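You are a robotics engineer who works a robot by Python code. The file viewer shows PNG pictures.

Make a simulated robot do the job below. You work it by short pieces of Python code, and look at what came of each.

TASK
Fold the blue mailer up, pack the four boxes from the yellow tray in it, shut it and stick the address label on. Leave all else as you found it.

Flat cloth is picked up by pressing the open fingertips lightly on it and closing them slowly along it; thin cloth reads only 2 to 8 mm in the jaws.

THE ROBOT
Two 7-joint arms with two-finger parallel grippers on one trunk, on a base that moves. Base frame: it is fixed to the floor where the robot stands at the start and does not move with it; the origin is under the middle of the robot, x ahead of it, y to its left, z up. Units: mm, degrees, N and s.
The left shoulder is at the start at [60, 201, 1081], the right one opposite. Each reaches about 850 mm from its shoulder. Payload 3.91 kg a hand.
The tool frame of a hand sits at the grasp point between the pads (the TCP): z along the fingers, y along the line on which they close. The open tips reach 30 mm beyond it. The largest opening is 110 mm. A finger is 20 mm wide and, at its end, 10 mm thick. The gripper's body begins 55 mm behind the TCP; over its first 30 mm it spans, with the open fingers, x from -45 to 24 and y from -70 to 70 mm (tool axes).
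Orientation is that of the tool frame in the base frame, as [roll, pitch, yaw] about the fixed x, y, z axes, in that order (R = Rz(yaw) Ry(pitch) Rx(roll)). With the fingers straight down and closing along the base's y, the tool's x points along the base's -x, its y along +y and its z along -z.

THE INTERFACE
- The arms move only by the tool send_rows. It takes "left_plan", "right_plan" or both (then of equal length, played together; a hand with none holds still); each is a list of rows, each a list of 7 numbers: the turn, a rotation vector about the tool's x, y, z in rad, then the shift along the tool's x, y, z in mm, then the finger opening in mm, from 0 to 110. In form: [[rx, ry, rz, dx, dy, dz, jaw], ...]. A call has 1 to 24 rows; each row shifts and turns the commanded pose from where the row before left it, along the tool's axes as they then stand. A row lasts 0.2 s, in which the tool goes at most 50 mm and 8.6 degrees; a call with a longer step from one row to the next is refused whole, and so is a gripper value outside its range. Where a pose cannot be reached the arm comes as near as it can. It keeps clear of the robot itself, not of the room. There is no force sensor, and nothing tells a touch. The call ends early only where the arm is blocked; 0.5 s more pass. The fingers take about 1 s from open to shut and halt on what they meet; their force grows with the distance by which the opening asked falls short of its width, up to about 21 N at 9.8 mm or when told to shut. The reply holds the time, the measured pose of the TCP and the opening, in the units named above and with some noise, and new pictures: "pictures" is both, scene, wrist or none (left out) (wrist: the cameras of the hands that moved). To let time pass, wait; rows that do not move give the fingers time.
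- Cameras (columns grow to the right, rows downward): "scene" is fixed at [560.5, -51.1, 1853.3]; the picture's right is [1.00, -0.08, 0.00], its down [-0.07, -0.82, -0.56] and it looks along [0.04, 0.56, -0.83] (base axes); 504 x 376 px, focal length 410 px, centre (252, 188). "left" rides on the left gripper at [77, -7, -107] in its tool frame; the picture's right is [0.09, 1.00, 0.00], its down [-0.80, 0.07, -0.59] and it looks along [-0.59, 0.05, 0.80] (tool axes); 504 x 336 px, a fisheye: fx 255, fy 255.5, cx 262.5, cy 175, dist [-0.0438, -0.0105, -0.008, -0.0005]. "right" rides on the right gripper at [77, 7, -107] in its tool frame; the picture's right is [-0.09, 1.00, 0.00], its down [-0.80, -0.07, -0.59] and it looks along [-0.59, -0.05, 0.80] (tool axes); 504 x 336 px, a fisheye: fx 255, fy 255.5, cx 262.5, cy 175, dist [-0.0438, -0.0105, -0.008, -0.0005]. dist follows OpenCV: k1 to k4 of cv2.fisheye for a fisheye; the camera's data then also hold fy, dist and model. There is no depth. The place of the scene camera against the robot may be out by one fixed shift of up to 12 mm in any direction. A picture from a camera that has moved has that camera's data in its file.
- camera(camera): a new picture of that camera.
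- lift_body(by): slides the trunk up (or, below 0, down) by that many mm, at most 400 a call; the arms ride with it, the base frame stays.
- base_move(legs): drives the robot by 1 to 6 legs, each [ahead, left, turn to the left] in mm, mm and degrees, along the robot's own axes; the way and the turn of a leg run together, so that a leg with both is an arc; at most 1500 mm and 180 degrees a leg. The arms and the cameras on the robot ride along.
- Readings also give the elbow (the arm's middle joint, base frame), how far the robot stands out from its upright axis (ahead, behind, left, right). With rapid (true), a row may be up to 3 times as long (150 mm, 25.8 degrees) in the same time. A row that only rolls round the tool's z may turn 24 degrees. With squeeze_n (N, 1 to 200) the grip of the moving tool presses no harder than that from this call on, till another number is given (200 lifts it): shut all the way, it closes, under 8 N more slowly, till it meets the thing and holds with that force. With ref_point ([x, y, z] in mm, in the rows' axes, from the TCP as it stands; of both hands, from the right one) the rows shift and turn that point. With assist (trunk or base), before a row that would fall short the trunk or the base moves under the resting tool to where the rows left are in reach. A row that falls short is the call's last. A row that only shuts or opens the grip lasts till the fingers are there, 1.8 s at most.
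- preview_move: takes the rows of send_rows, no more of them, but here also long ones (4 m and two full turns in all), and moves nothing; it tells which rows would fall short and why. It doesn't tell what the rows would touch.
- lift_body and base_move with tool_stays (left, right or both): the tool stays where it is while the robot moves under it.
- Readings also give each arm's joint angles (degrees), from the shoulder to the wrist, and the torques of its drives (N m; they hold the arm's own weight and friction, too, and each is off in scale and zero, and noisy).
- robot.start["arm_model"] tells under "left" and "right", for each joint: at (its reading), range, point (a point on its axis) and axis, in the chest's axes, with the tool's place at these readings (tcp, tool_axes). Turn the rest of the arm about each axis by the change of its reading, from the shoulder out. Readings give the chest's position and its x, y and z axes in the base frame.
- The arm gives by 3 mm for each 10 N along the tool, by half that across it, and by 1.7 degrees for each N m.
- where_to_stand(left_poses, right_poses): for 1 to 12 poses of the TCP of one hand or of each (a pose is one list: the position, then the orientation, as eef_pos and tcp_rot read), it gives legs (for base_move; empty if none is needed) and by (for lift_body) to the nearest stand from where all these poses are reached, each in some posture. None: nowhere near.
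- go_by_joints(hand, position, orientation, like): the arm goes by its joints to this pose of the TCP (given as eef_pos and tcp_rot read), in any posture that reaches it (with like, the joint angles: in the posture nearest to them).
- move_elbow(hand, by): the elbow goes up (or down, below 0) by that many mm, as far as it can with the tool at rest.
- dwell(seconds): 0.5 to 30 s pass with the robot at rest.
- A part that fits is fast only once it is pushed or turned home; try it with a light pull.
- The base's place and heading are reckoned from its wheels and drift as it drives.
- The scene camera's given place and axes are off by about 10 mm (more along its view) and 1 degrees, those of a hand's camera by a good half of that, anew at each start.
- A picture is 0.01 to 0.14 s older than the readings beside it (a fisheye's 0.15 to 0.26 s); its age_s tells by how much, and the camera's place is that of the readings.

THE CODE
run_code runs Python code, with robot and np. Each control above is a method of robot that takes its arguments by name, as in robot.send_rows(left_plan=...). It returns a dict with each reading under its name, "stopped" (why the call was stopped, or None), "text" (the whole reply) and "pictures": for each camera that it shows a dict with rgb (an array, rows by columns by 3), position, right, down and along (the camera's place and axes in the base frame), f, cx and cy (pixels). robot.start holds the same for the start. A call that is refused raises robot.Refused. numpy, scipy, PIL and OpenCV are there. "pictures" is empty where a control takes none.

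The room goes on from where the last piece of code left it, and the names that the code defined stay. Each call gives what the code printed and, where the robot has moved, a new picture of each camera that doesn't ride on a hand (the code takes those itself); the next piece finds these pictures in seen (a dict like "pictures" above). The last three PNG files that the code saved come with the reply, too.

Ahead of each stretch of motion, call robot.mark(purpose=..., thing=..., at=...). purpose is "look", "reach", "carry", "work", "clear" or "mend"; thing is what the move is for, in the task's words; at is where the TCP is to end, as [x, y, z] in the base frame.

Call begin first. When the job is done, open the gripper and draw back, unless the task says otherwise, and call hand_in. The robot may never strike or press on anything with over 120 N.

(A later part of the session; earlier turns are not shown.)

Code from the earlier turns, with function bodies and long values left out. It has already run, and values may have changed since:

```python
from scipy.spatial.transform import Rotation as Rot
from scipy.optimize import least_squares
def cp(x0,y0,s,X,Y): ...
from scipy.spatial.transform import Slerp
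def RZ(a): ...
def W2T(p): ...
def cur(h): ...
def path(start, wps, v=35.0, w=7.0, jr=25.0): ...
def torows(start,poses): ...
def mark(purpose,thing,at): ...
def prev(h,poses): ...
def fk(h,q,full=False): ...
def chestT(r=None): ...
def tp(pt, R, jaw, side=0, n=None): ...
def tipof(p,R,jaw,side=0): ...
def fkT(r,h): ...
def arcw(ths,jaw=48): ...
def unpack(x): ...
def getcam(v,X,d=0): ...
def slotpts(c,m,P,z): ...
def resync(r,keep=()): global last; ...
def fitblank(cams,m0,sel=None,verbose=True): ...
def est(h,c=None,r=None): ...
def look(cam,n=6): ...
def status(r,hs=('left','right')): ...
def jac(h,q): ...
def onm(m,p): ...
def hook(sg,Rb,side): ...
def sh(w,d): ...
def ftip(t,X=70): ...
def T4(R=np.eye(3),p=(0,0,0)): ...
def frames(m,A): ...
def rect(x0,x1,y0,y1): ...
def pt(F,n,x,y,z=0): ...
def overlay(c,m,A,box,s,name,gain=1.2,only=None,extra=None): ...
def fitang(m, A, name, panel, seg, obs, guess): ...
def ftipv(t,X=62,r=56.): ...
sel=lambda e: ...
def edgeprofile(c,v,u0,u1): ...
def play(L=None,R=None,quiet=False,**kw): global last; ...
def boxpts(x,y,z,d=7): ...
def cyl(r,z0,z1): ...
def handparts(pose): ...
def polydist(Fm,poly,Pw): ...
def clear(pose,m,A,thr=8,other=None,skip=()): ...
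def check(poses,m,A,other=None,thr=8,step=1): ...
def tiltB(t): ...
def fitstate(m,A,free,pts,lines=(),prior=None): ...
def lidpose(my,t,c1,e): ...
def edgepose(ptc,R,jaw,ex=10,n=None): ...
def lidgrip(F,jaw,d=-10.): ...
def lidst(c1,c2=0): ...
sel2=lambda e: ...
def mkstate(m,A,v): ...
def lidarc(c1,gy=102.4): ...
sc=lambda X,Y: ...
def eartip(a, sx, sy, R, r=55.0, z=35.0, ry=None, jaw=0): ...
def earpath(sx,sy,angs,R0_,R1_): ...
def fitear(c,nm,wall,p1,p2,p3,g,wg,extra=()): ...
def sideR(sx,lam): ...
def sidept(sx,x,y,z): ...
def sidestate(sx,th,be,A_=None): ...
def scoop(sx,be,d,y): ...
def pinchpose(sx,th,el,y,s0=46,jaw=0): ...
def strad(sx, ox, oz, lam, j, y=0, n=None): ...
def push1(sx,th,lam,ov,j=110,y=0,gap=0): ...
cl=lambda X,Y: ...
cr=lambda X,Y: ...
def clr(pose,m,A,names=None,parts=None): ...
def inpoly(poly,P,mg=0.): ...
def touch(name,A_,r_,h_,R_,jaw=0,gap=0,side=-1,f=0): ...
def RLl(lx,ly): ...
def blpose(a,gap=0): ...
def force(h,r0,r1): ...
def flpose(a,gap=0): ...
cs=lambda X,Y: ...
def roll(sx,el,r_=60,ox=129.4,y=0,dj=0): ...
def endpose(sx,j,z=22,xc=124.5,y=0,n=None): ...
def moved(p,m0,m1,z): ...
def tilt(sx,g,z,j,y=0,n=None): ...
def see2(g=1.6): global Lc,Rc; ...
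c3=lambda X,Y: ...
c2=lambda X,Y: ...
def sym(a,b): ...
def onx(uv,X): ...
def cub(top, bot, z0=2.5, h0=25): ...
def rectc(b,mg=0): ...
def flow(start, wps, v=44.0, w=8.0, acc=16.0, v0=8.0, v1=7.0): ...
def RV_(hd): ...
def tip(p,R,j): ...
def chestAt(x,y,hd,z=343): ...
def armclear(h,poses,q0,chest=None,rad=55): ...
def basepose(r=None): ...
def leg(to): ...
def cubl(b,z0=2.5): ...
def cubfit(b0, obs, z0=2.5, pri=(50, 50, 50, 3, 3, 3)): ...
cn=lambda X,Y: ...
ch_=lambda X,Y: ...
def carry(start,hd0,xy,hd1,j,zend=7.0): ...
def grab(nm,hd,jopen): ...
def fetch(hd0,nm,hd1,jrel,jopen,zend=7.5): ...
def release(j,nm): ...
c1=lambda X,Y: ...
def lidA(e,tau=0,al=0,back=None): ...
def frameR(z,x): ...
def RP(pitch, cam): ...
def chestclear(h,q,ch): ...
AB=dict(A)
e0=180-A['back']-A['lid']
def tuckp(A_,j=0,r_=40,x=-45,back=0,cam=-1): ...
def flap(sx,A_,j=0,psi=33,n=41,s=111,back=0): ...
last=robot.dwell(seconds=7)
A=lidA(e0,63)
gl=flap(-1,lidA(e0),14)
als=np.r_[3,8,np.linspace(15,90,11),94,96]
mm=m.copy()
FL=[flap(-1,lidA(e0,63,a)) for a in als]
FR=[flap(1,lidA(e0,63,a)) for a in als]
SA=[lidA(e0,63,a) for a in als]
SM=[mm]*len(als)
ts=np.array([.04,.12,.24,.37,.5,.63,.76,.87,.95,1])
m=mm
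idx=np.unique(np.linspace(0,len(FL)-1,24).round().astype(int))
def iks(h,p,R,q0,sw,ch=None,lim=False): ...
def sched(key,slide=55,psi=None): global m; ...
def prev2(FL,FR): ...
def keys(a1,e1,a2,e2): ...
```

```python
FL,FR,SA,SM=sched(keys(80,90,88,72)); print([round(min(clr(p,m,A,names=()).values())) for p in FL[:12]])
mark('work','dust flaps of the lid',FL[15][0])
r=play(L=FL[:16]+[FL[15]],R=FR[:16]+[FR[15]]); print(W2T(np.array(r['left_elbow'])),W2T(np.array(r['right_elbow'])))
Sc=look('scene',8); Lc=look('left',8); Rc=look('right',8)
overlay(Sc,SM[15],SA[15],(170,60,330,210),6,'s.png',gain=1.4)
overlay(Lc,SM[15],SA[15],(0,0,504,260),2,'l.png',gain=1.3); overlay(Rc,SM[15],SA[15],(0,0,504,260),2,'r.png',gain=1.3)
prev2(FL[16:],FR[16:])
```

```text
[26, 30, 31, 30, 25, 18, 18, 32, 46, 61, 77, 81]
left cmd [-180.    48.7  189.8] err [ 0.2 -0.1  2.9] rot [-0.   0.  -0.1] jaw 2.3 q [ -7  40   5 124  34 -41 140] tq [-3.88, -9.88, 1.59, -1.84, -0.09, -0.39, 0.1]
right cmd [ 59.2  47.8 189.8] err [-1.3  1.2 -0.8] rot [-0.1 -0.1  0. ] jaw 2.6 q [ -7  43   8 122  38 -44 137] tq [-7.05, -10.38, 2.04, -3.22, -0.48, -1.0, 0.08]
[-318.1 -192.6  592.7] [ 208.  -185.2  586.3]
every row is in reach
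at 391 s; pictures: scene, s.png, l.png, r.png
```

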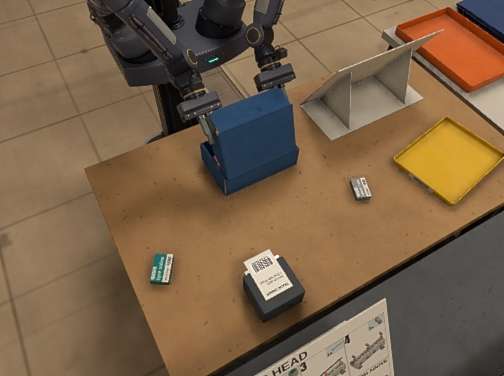

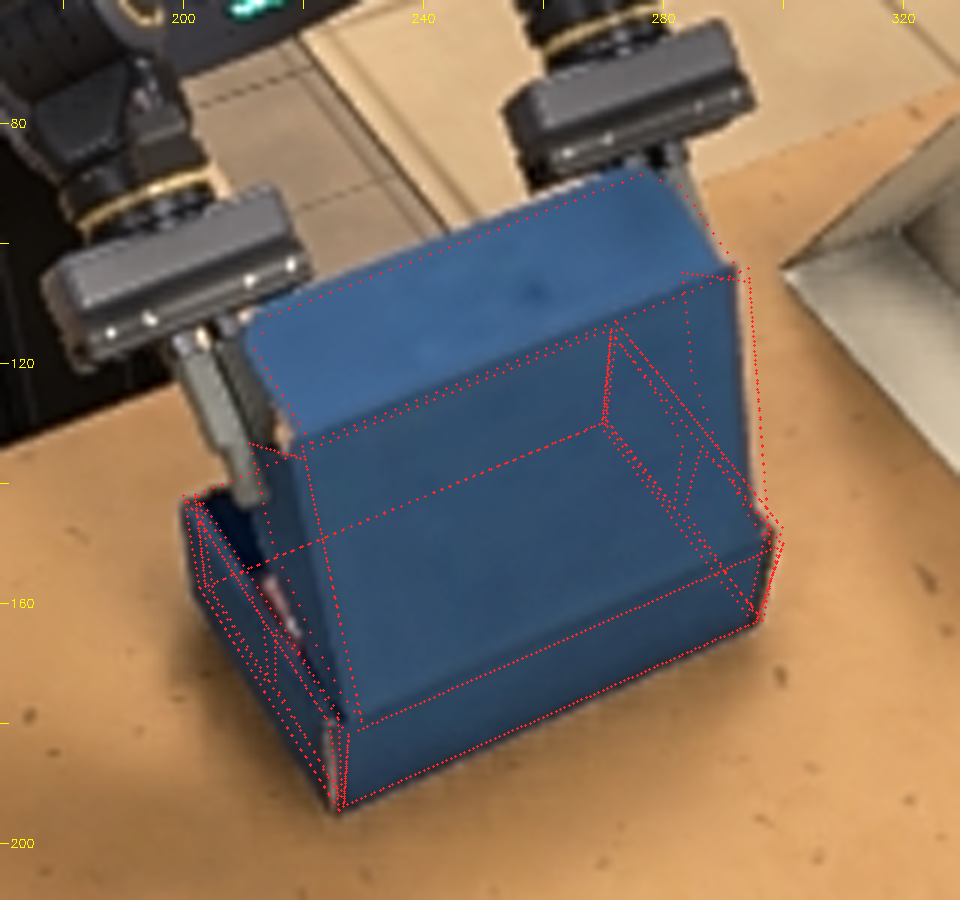

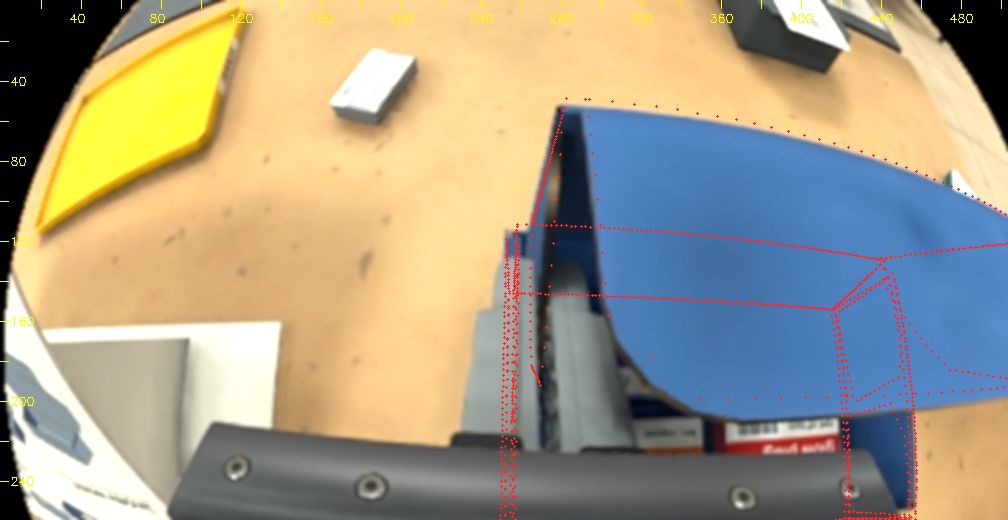

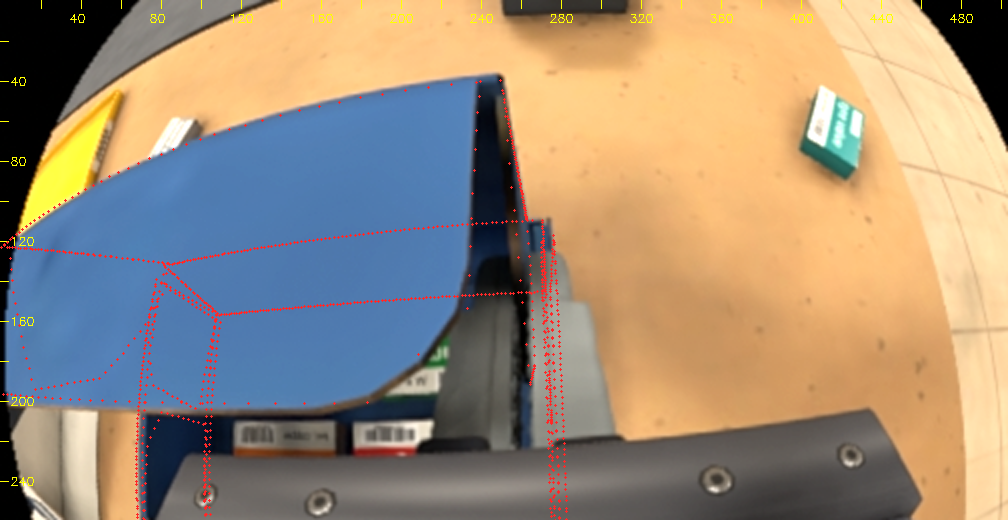

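```python
mark('work','lid of the blue mailer, dust flaps into the box',FL[-1][0])
r=play(L=FL[16:]+[FL[-1]],R=FR[16:]+[FR[-1]]); print(W2T(np.array(r['left_elbow'])),W2T(np.array(r['right_elbow'])))
m=SM[-1].copy(); A=SA[-1]
Sc=look('scene',8); Lc=look('left',8); Rc=look('right',8)
overlay(Sc,m,A,(180,80,330,230),6,'s.png',gain=1.4)
overlay(Lc,m,A,(0,0,504,260),2,'l.png',gain=1.3); overlay(Rc,m,A,(0,0,504,260),2,'r.png',gain=1.3)
```

```text
left cmd [-175.2   35.8  119.1] err [ 0.4 -0.6  3.2] rot [ 0.4 -0.2  0.2] jaw 2.3 q [   8   76    9  121   -1 -102  153] tq [-5.07, -11.04, 2.26, 0.68, -0.31, 0.16, 0.01]
right cmd [ 54.   35.  119.1] err [-1.6  0.1 -0.1] rot [ 0.  -0.1 -0.1] jaw 2.6 q [   3   78    9  119    3 -102  154] tq [-7.71, -11.4, 2.64, 0.73, -0.88, -1.34, 0.06]
[-319.   -83.3  401.1] [189.3 -83.9 404.4]
at 394 s; pictures: scene, s.png, l.png, r.png
```

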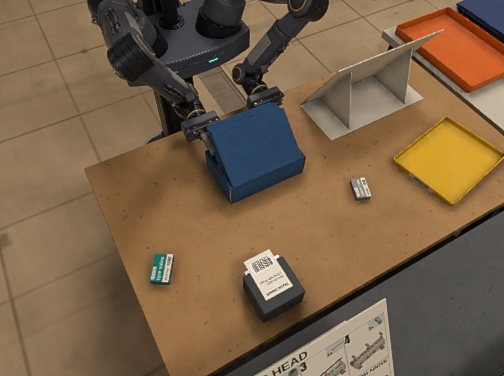

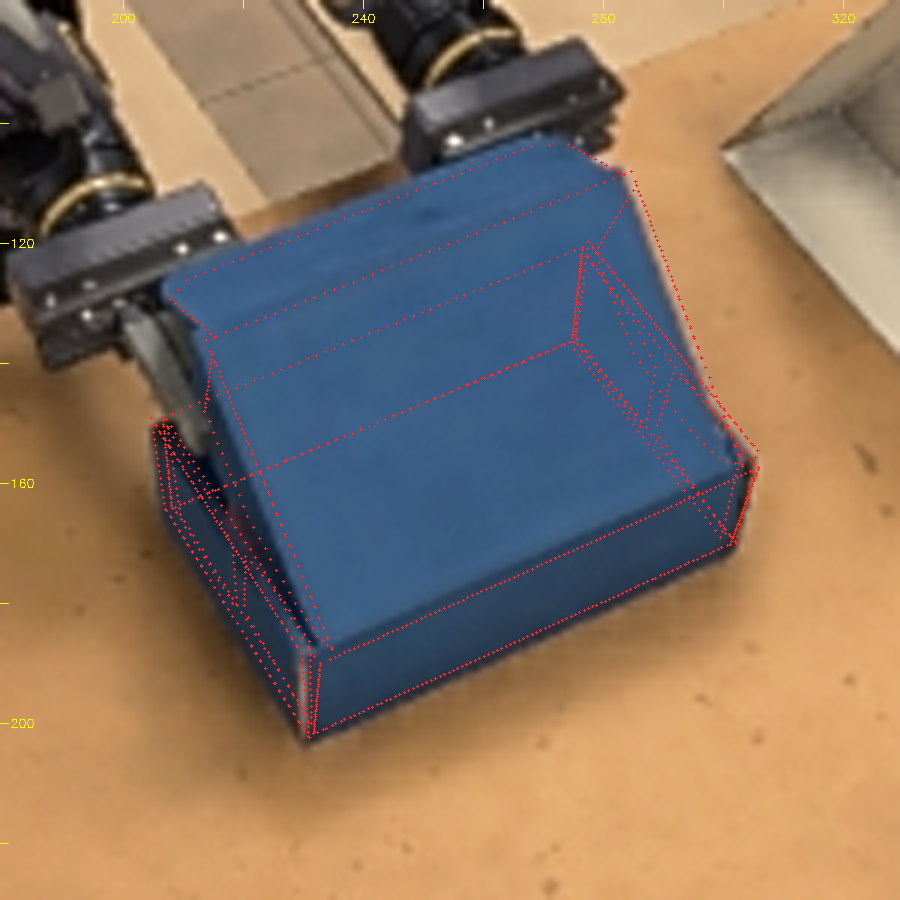

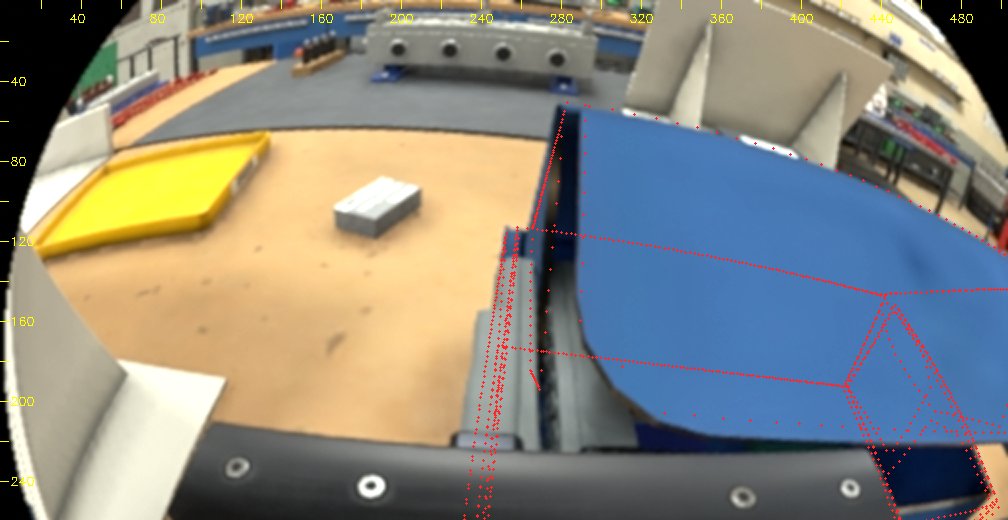

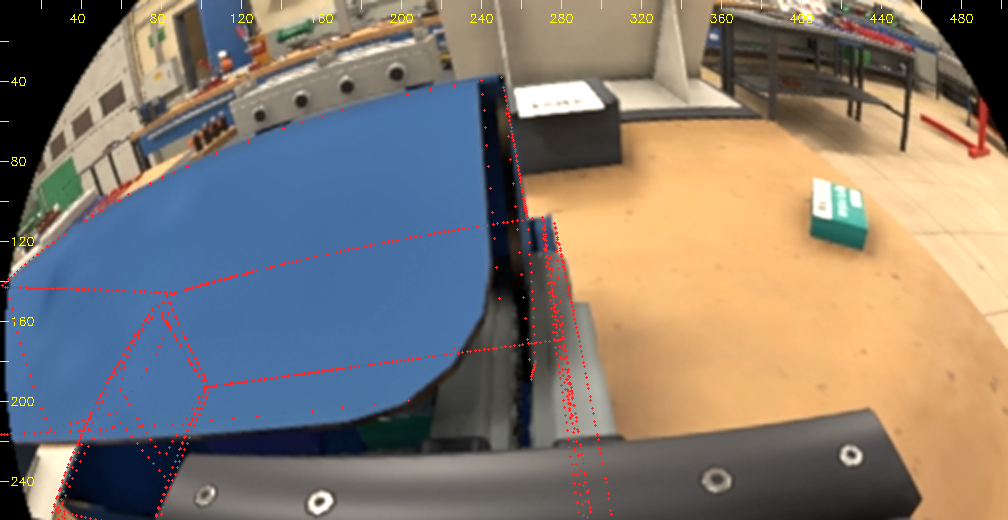

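```python
A=lidA(39,60,88); XP=-20
def stopR(dy=0,dz=0):
    R_=RZ(m[2])@RP(70,1); P=onm(m,[XP,94.5+dy,79+dz]); u=RZ(m[2])@np.array([0,-.94,-.342]); return tip(P+28*R_[:,2]-66*u,R_,110)
def pushL(e,tau,r_,j=46,pitch=52,gap=0,back=None):
    F=frames(m,lidA(e,tau,88,back))['tuck']; R_=RZ(m[2])@RP(pitch,-1); low=1 if R_[2,1]<0 else -1
    return tp((F@np.array([XP,r_,-2.6-gap,1]))[:3],R_,j,low)
def sl(Ra,Rb,t): return Slerp([0,1],Rot.from_matrix([Ra,Rb]))(t).as_matrix()
sL=cur('left'); sR=cur('right')
bl=(sL[0]-33*sL[1][:,2]+[-4,0,2],sL[1],20); br=(sR[0]-33*sR[1][:,2]+[4,0,2],sR[1],20)
hL=pushL(50,60,45,gap=20); hR=stopR(22,30)
wl=[bl,tip([-222,28,140],sl(sL[1],hL[1],.14),20),tip([-218,25,215],sl(sL[1],hL[1],.45),30),tip([-150,28,246],sl(sL[1],hL[1],.8),46),hL]
wr=[br,tip([105,30,138],sl(sR[1],hR[1],.14),24),tip([140,130,190],sl(sR[1],hR[1],.55),70),tip([50,262,150],sl(sR[1],hR[1],.92),110),hR]
ql=flow((sL[0],sL[1],20),wl); qr=flow((sR[0],sR[1],20),wr); print(len(ql),len(qr))
for e_ in(39,52):
    print('e',e_); check(ql[2:],m,lidA(e_,60,88),other=qr[2:],thr=7); print('-'); check(qr[2:],m,lidA(e_,60,88),thr=7)
n=max(len(ql),len(qr)); prev2(ql+[ql[-1]]*(n-len(ql)),qr+[qr[-1]]*(n-len(qr)))
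```

```text
15 18
e 39
-
e 52
-
every row is in reach
at 394 s; pictures: scene
```

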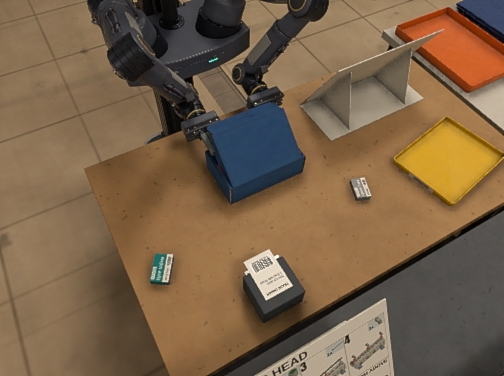

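```python
ql=path((sL[0],sL[1],20),[bl+(2,)])+flow(bl,wl[1:],v0=14); qr=path((sR[0],sR[1],20),[br+(2,)])+flow(br,wr[1:],v0=14)
last=robot.dwell(seconds=3)
mark('reach','tuck flap and back wall of the blue mailer',hL[0])
r=play(L=[(sL[0],sL[1],20)],R=[(sR[0],sR[1],20)],squeeze_n=200,quiet=True)
r=play(L=ql,R=qr+[qr[-1]]); print(W2T(np.array(r['left_elbow'])),W2T(np.array(r['right_elbow'])))
Sc=look('scene',8); Lc=look('left',8); Rc=look('right',8)
overlay(Sc,m,A,(180,80,330,230),6,'s.png',gain=1.4)
overlay(Lc,m,A,(0,0,504,260),2,'l.png',gain=1.3); overlay(Rc,m,A,(0,0,504,260),2,'r.png',gain=1.3)
```

```text
left cmd [-80.6  25.9 252.8] err [-1.6  0.7 -0.6] rot [-0.2  0.  -0. ] jaw 45.8 q [  22   81   85  113   58 -100  173] tq [-6.18, -13.56, 5.88, -0.3, -0.67, 0.0, 0.05]
right cmd [-79.8 263.9 133.5] err [-1.7  1.9 -1.8] rot [0. 0. 0.] jaw 109.8 q [-16  96  59   9  92 -70 117] tq [-9.59, -18.13, 0.38, -1.0, -0.16, 0.45, 0.04]
[-384.   -97.6  345.5] [ 53.3 -89.7 340.2]
at 403 s; pictures: scene, s.png, l.png, r.png
```

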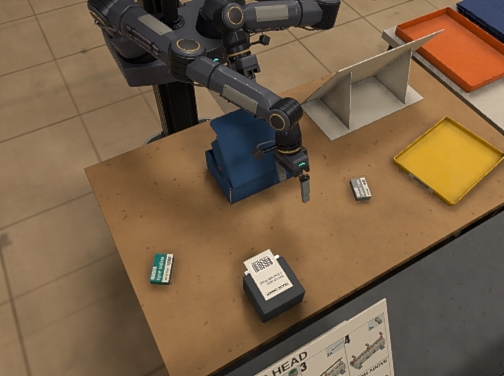

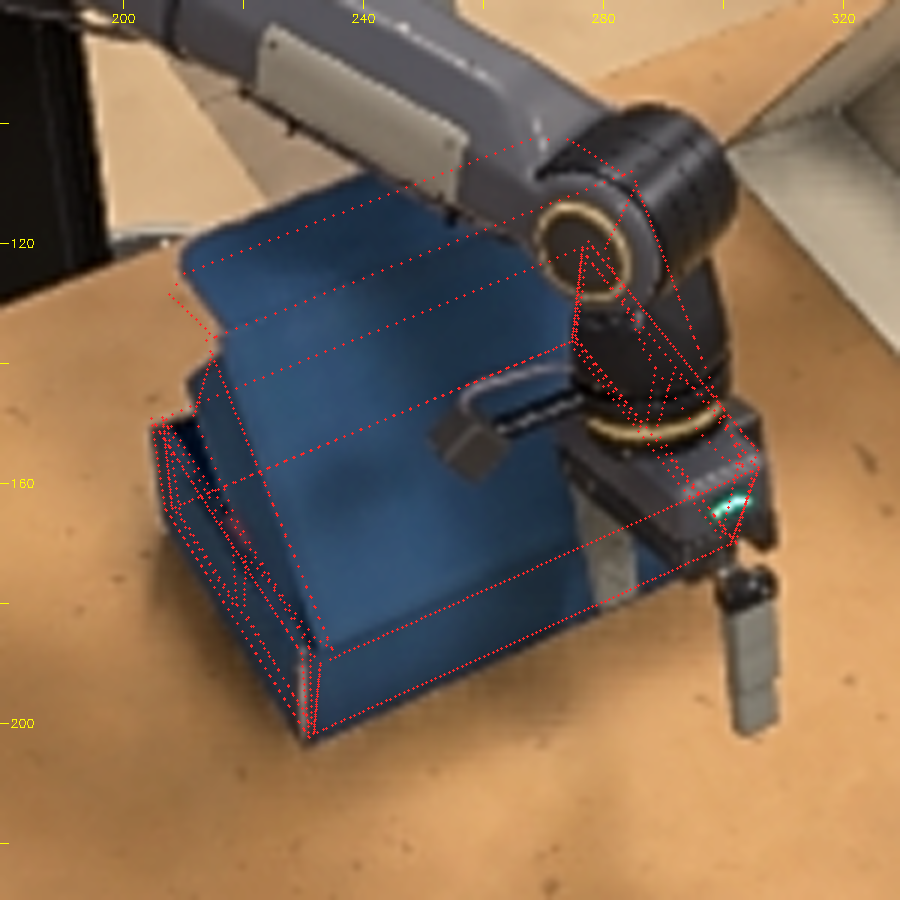

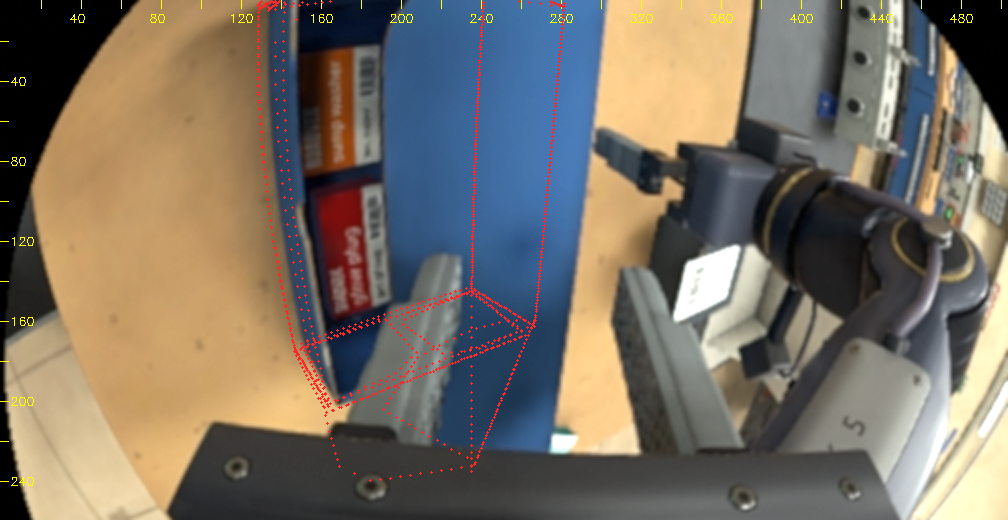

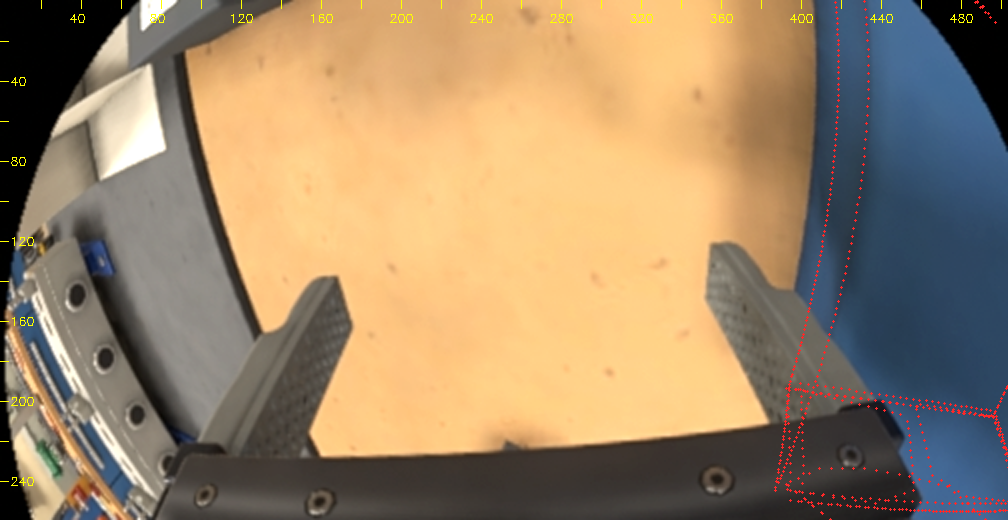

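```python
cs=lambda X,Y:cp(180,80,6,X,Y)
pts=[(Sc,cs(305,743),'base',(129.5,83)),(Sc,cs(153,421),'oR',(76,-82,-2.6)),(Sc,cs(303,648),'oR',(76,82,-1.3)),(Sc,cs(222,335),'lid',(114,160,-1.3)),(Sc,cs(186,384),'dR',(67.6,129,-2.6)),(Lc,cl(338,408),'front',(-124.3,76.3,-1.3))]
lines=[(Sc,cs(300,197),'tuck',(-98,69,-1.3),(98,69,-1.3)),(Lc,cl(383,200),'tuck',(-98,69,-1.3),(98,69,-1.3)),(Lc,cl(386,60),'tuck',(-98,69,-1.3),(98,69,-1.3)),
 (Lc,cl(590,150),'lid',(-98,161,-2),(98,161,-2)),(Lc,cl(565,380),'lid',(-98,161,-2),(98,161,-2)),
 (Lc,cl(293,100),'front',(-124,76.3,-1.3),(124,76.3,-1.3)),(Lc,cl(313,330),'front',(-124,76.3,-1.3),(124,76.3,-1.3)),(Lc,cl(267,100),'front',(-124,0,-2.6),(124,0,-2.6)),
 (Rc,cl(815,60),'back',(-124,0,-2.6),(124,0,-2.6)),(Rc,cl(800,250),'back',(-124,0,-2.6),(124,0,-2.6)),(Sc,cs(500,655),'back',(-124,0,-2.6),(124,0,-2.6)),(Sc,cs(450,590),'back',(-124,77,-2),(124,77,-2))]
m1,A1=fitstate(m,A,dict(mx=m[0],my=m[1],ma=m[2],back=83,lid=54,tuck=58,front=91),pts,lines,prior=dict(back=3,front=2))
print('e',180-A1['back']-A1['lid'])
overlay(Sc,m1,A1,(180,80,330,230),6,'s.png',gain=1.4)
overlay(Lc,m1,A1,(100,0,400,240),3,'l.png',gain=1.3); overlay(Rc,m1,A1,(300,0,504,240),3,'r.png',gain=1.3)
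```

```text
{'mx': -58.5, 'my': 92.5, 'ma': -0.7, 'back': 90.3, 'lid': 36.3, 'tuck': 61.9, 'front': 90.4} rms 1.72 max 4.3
e 53.42481986705275
at 403 s; pictures: s.png, l.png, r.png
```

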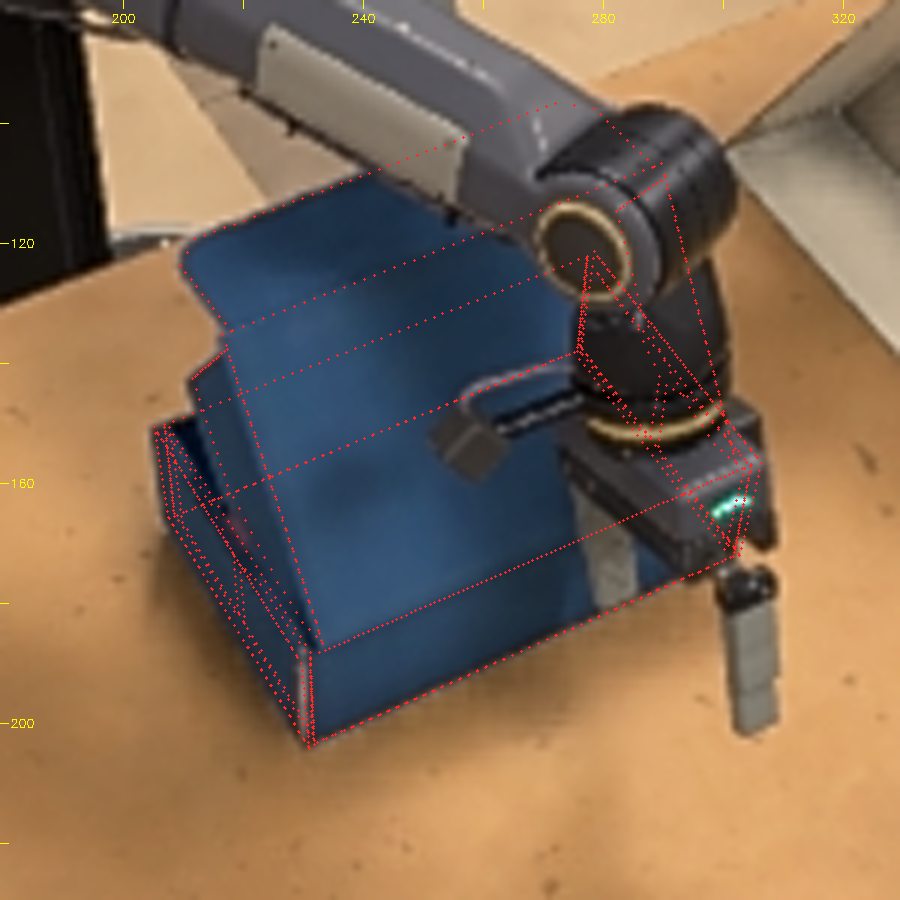

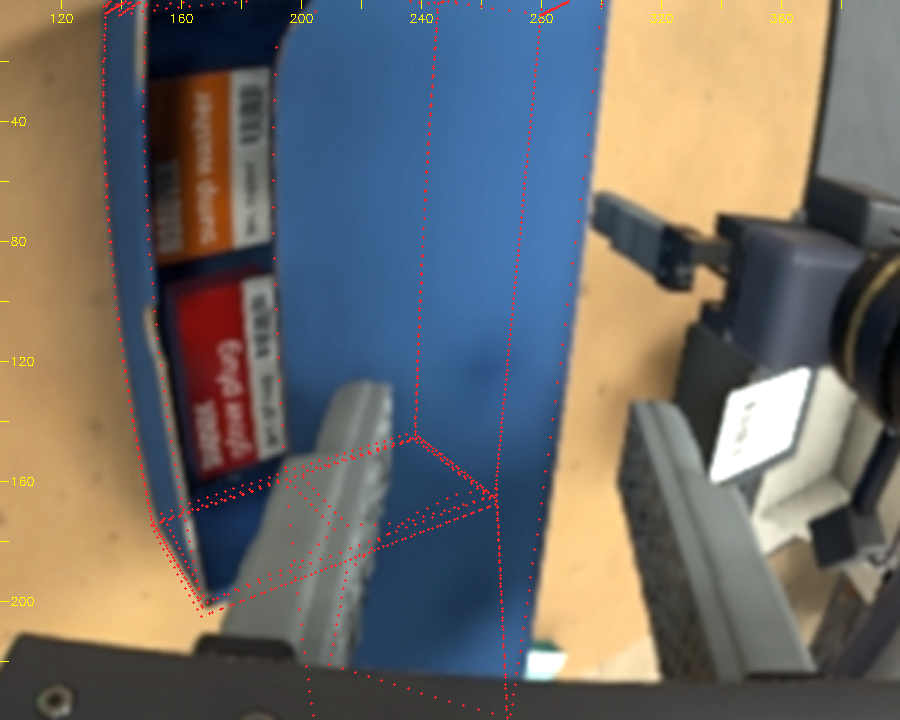

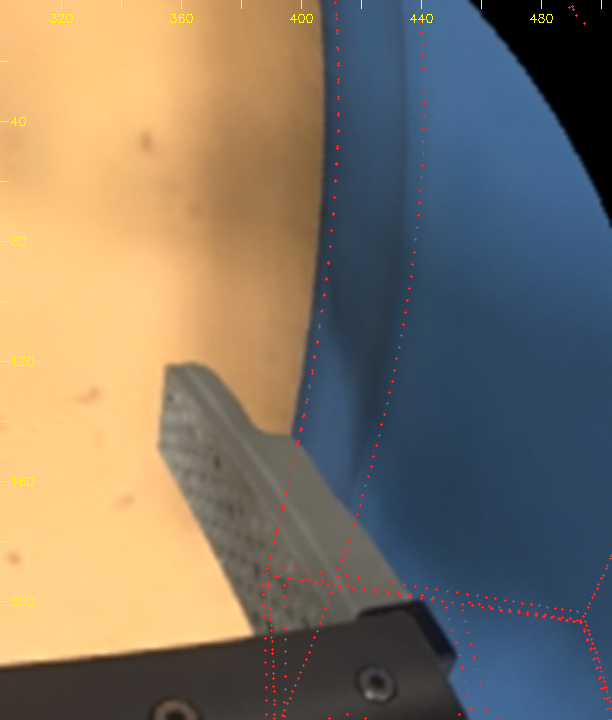

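```python
m=m1; AB.update(back=89.7,front=90.4); A=lidA(53.4,62,88)
qr=flow(cur('right'),[stopR(-2,0),stopR(-8.5,0)],v=20,v1=3)
st=[(53,66,48),(52,74,46),(51,83,43),(49,92,40),(47,101,37),(45,109,35),(42,114,34),(38,115,34),(34,115,34),(30,115,34),(26,114,34),(22,112,34),(19,109,33),(16.5,106,32)]
ql0=flow(cur('left'),[pushL(53.4,62,48,42,gap=1)],v=14,v1=4)
ql=[pushL(e,t,r_,42) for e,t,r_ in st]
for p,(e,t,r_) in zip(ql,st):
    print((e,t),clear(p,m,lidA(e,t,88),6,qr[-1]),np.round(pt(frames(np.zeros(3),lidA(e,t,88)),'tuck',0,69,-2.6)[1:]))
print(len(qr),len(ql0),clear(qr[-1],m,A,8))
LL=[cur('left')]*max(0,len(qr)-len(ql0))+ql0+ql; prev2(LL,qr+[qr[-1]]*(len(LL)-len(qr)))
```

```text
(53, 66) ['f--tuck 0'] [-83. 193.]
(52, 74) ['f--tuck 0'] [-82. 181.]
(51, 83) ['f+-tuck 4', 'f--tuck 0'] [-79. 169.]
(49, 92) ['f+-lid 0', 'f+-tuck 2', 'f--tuck 0'] [-76. 154.]
(47, 101) ['f+-lid 2', 'f+-tuck 6', 'f--tuck 0'] [-70. 141.]
(45, 109) ['f+-lid 5', 'f--tuck 0'] [-64. 131.]
(42, 114) ['f--tuck 0'] [-61. 121.]
(38, 115) ['f--tuck 0'] [-63. 111.]
(34, 115) ['f+-lid 5', 'f--tuck 0'] [-65. 100.]
(30, 115) ['f+-lid 4', 'f--tuck 0'] [-66.  90.]
(26, 114) ['f+-lid 3', 'f--tuck 0'] [-67.  80.]
(22, 112) ['f+-lid 1', 'f--tuck 0'] [-70.  70.]
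(19, 109) ['f+-lid 1', 'f--tuck 0'] [-72.  62.]
(16.5, 106) ['f+-lid 0', 'f--tuck 0'] [-75.  55.]
3 2 ['f+-back 3', 'f+-lid 1']
every row is in reach
at 403 s; pictures: scene
```

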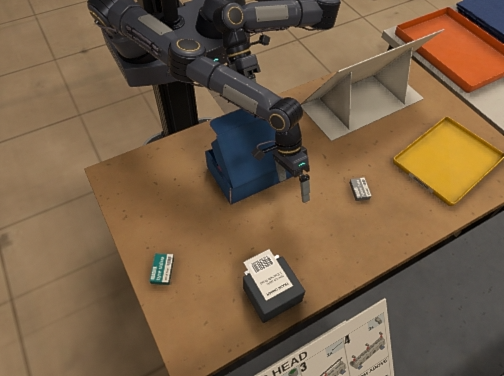

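```python
ql0=flow(cur('left'),[pushL(53.4,62,48,48,gap=1)],v=14,v1=4)
ql=[pushL(e,t,r_,48 if e>44 else (45 if e>40 else 42)) for e,t,r_ in st]
LL=[cur('left')]*2+ql0+ql[:7]
mark('work','tuck flap of the lid',ql[6][0])
r=play(L=LL+[LL[-1]],R=qr); print(W2T(np.array(r['left_elbow'])),W2T(np.array(r['right_elbow'])))
A=lidA(42,114,88)
Sc=look('scene',8); Lc=look('left',8); Rc=look('right',8)
overlay(Sc,m,A,(180,80,330,230),6,'s.png',gain=1.4)
overlay(Lc,m,A,(100,0,400,240),3,'l.png',gain=1.5); overlay(Rc,m,A,(300,0,504,240),3,'r.png',gain=1.3)
```

```text
left cmd [-79.1  41.5 191.7] err [-0.4 -6.9  8.6] rot [ 1.7 -0.   0.1] jaw 44.9 q [ 24  86  78 113  48 -95 174] tq [-1.34, -8.29, 0.31, -5.76, -0.18, 0.84, -0.13]
right cmd [-76.7 240.1 103.5] err [-0.6  5.4 -0.2] rot [ 1.1 -0.1 -0.1] jaw 107.0 q [ -7  94  56  30  88 -66 131] tq [-11.57, -13.5, 2.15, 1.72, 1.09, -2.54, -0.09]
[-389.  -102.2  318.2] [107.5 -78.1 338.7]
at 406 s; pictures: scene, s.png, l.png, r.png
```

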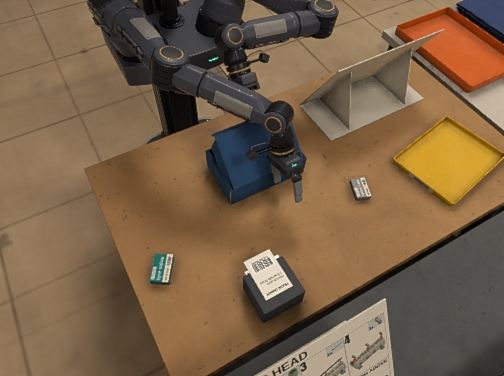

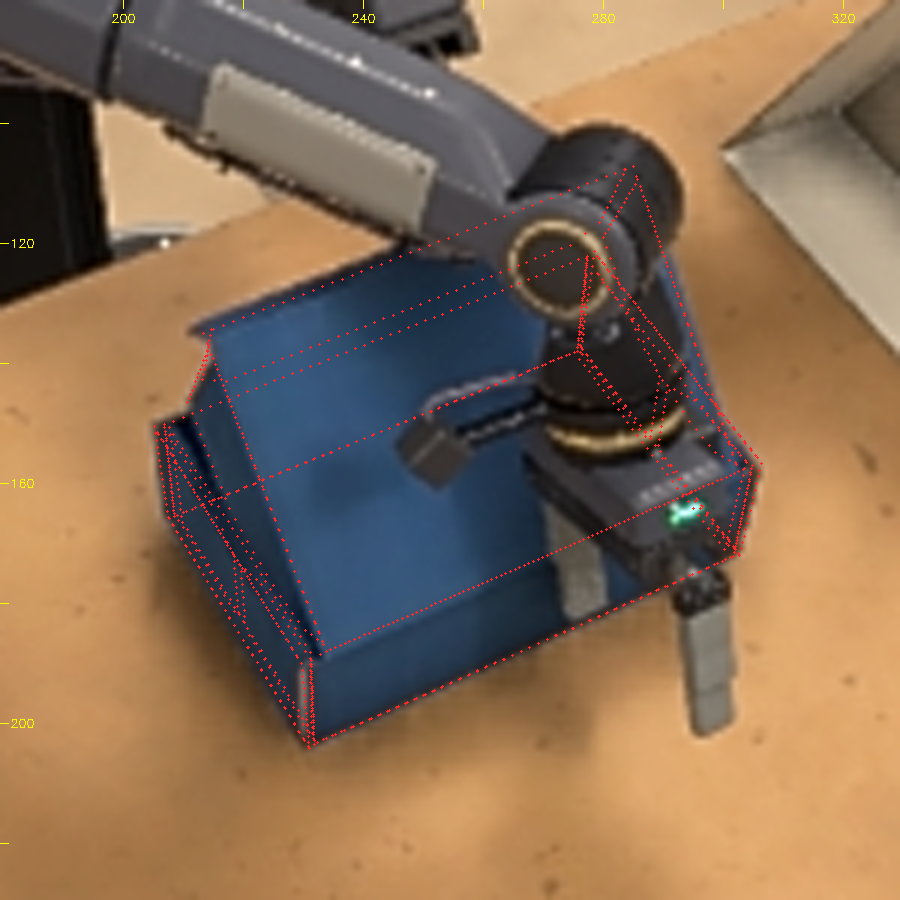

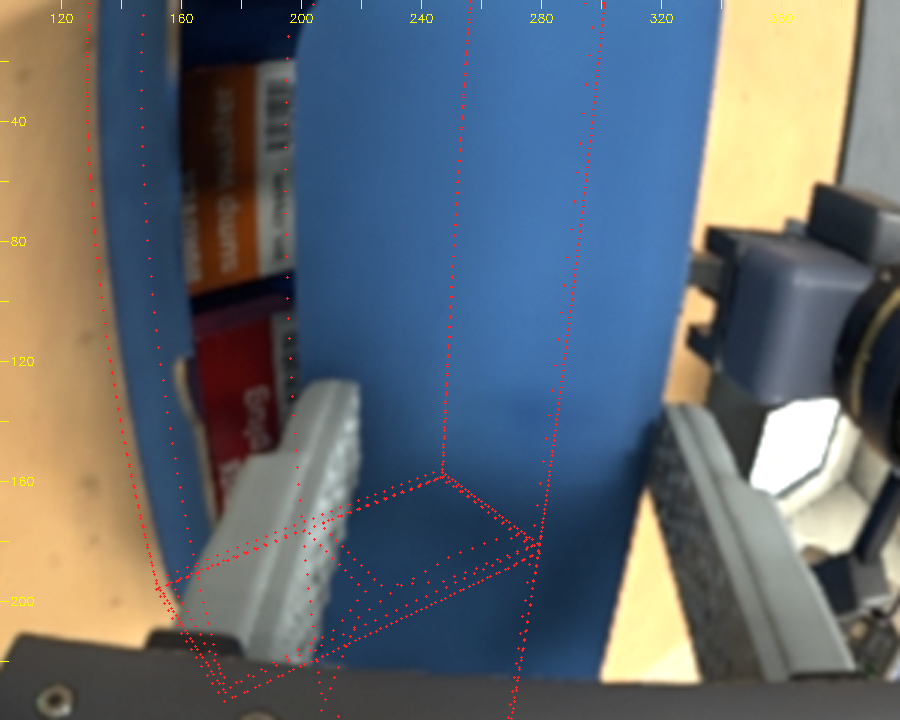

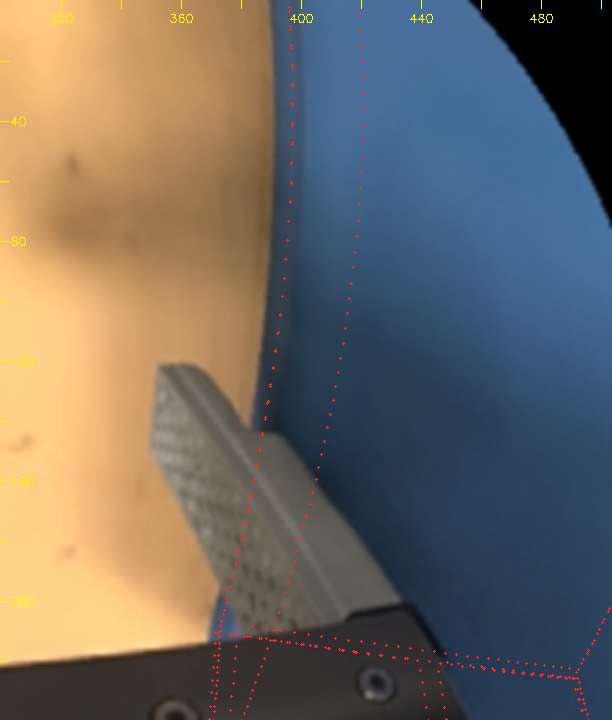

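```python
c3=lambda X,Y:cp(100,0,3,X,Y); c4=lambda X,Y:cp(300,0,3,X,Y)
pts=[(Sc,cs(308,747),'base',(129.5,83)),(Sc,cs(153,424),'oR',(76,-82,-2.6)),(Sc,cs(303,662),'oR',(76,82,-1.3)),(Sc,cs(212,336),'lid',(114,160,-1.3)),(Sc,cs(186,404),'dR',(67.6,129,-2.6))]
lines=[(Sc,cs(300,277),'tuck',(-98,69,-1.3),(98,69,-1.3)),(Lc,c3(297,150),'tuck',(-98,69,-1.3),(98,69,-1.3)),(Lc,c3(298,350),'tuck',(-98,69,-1.3),(98,69,-1.3)),
 (Lc,c3(712,100),'lid',(-98,161,-2),(98,161,-2)),(Lc,c3(622,580),'lid',(-98,161,-2),(98,161,-2)),
 (Lc,c3(173,60),'front',(-124,76.3,-1.3),(124,76.3,-1.3)),(Lc,c3(205,480),'front',(-124,76.3,-1.3),(124,76.3,-1.3)),(Lc,c3(100,100),'front',(-124,0,-2.6),(124,0,-2.6)),
 (Rc,c4(273,100),'back',(-124,0,-2.6),(124,0,-2.6)),(Rc,c4(255,400),'back',(-124,0,-2.6),(124,0,-2.6)),(Rc,c4(298,100),'back',(-124,77,-2),(124,77,-2)),(Sc,cs(500,660),'back',(-124,0,-2.6),(124,0,-2.6))]
m1,A1=fitstate(m,A,dict(mx=m[0],my=m[1],ma=m[2],back=85,lid=48,tuck=90,front=91),pts,lines,prior=dict(back=5,front=2))
print('e',180-A1['back']-A1['lid'])
F=frames(m1,A1); pm,Rm=est('left')
for s in(-1,1):
    t=pm+Rm@np.array([0,s*last['left_gripper_width']/2,30]); print(s,'lid',(np.linalg.inv(F['lid'])@np.r_[t,1])[1:3],'tuck',(np.linalg.inv(F['tuck'])@np.r_[t,1])[1:3])
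overlay(Sc,m1,A1,(180,80,330,230),6,'s.png',gain=1.4)
overlay(Lc,m1,A1,(100,0,400,240),3,'l.png',gain=1.5)
```

```text
{'mx': -58.9, 'my': 94.6, 'ma': -1.7, 'back': 84.6, 'lid': 48.6, 'tuck': 85.2, 'front': 95.4} rms 1.39 max 3.5
e 46.8229278038436
-1 lid [162.1  49.3] tuck [49.3  2. ]
1 lid [159.3   4.5] tuck [4.4 1. ]
at 406 s; pictures: s.png, l.png
```

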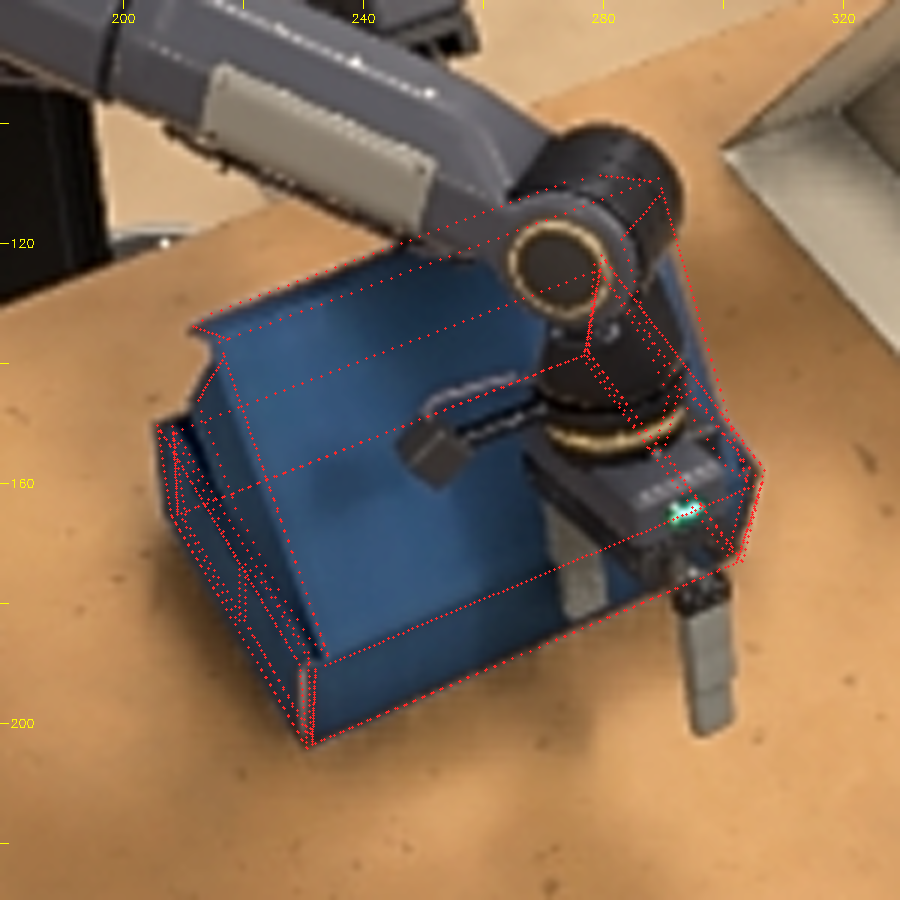

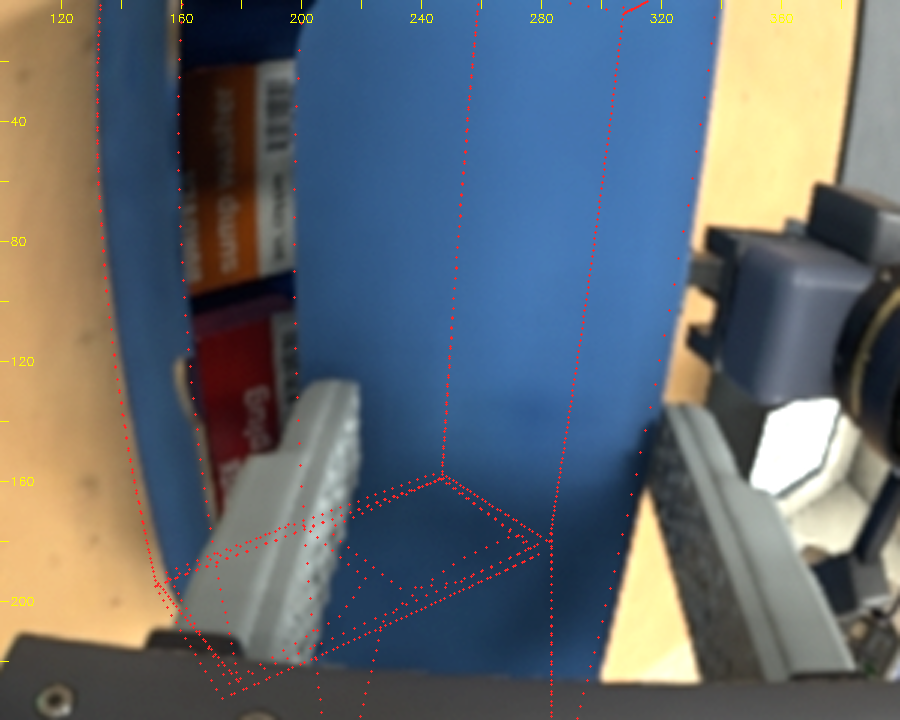

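```python
m=np.array([-58.9,95.5,-1.0]); AB.update(back=89.6,front=92)
def jcon(e,tau,r_,pitch=52):
    F=frames(m,lidA(e,tau,88)); D=(F['tuck']@np.array([XP,r_,-2.6,1]))[:3]; u=RZ(m[2])@np.array([0,np.sin(np.radians(pitch)),np.cos(np.radians(pitch))])
    Fi=np.linalg.inv(F['lid']); d=(Fi@np.r_[D,1])[:3]; v=Fi[:3,:3]@u; j=(-2.6-d[2])/v[2]; return j,d[1]+j*v[1]
for x in((46,86,49),(45,100,49),(43,116,49),(38,116,45),(32,116,36),(26,115,34),(20,110,33),(16,106,32)): print(x,np.round(jcon(*x),1))
lp=est('left'); D0=lp[0]+lp[1]@np.array([0,-22.5,30]); print(D0, tipof(pushL(46,86,49,66),-1) if 0 else pushL(46,86,49,66)[0]+pushL(46,86,49,66)[1]@np.array([0,-33,30]))
q=path(cur('left'),[pushL(46.5,80,49,48)+(2,),pushL(46.5,80,49,68)+(2,),pushL(46.5,80,49,68)+(1,)])+[pushL(e,t,49,j) for e,t,j in((46.5,87,68),(46,94,68),(45.5,101,68),(45,107,66),(44,112,64),(43,116,64))]
prev('left',q)
mark('mend','tuck flap of the lid',q[-1][0])
r=play(L=q+[q[-1]]); status(r,('right',))
A=lidA(43,116,88)
Sc=look('scene',8); Lc=look('left',8); Rc=look('right',8)
overlay(Sc,m,A,(180,80,330,230),6,'s.png',gain=1.4)
overlay(Lc,m,A,(100,0,400,240),3,'l.png',gain=1.5); overlay(Rc,m,A,(300,0,504,240),3,'r.png',gain=1.3)
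```

```text
(46, 86, 49) [ 51.6 160.6]
(45, 100, 49) [ 51.7 147.8]
(43, 116, 49) [ 48.4 133.3]
(38, 116, 45) [ 45.5 131.6]
(32, 116, 36) [ 38.4 133.4]
(26, 115, 34) [ 38.4 131.2]
(20, 110, 33) [ 40.7 129.6]
(16, 106, 32) [ 42.1 128.9]
[-79.5  36.5 162.8] [-80.1  27.  164.3]
left preview: every row is in reach
left cmd [-79.7  50.3 185.1] err [-0.8 -0.5 -0. ] rot [-0.5  0.1 -0.1] jaw 63.7 q [ 25  88  79 110  49 -93 170] tq [-6.04, -12.9, 5.41, -0.25, -0.88, 0.13, 0.06]
right cmd [-76.7 240.1 103.5] err [-1.7  1.2 -1. ] rot [-0.1 -0.1  0. ] jaw 109.6 q [ -7  93  56  31  89 -67 131] tq [-9.69, -16.34, 2.12, -1.32, -0.02, -0.13, -0.06]
at 409 s; pictures: scene, s.png, l.png, r.png
```

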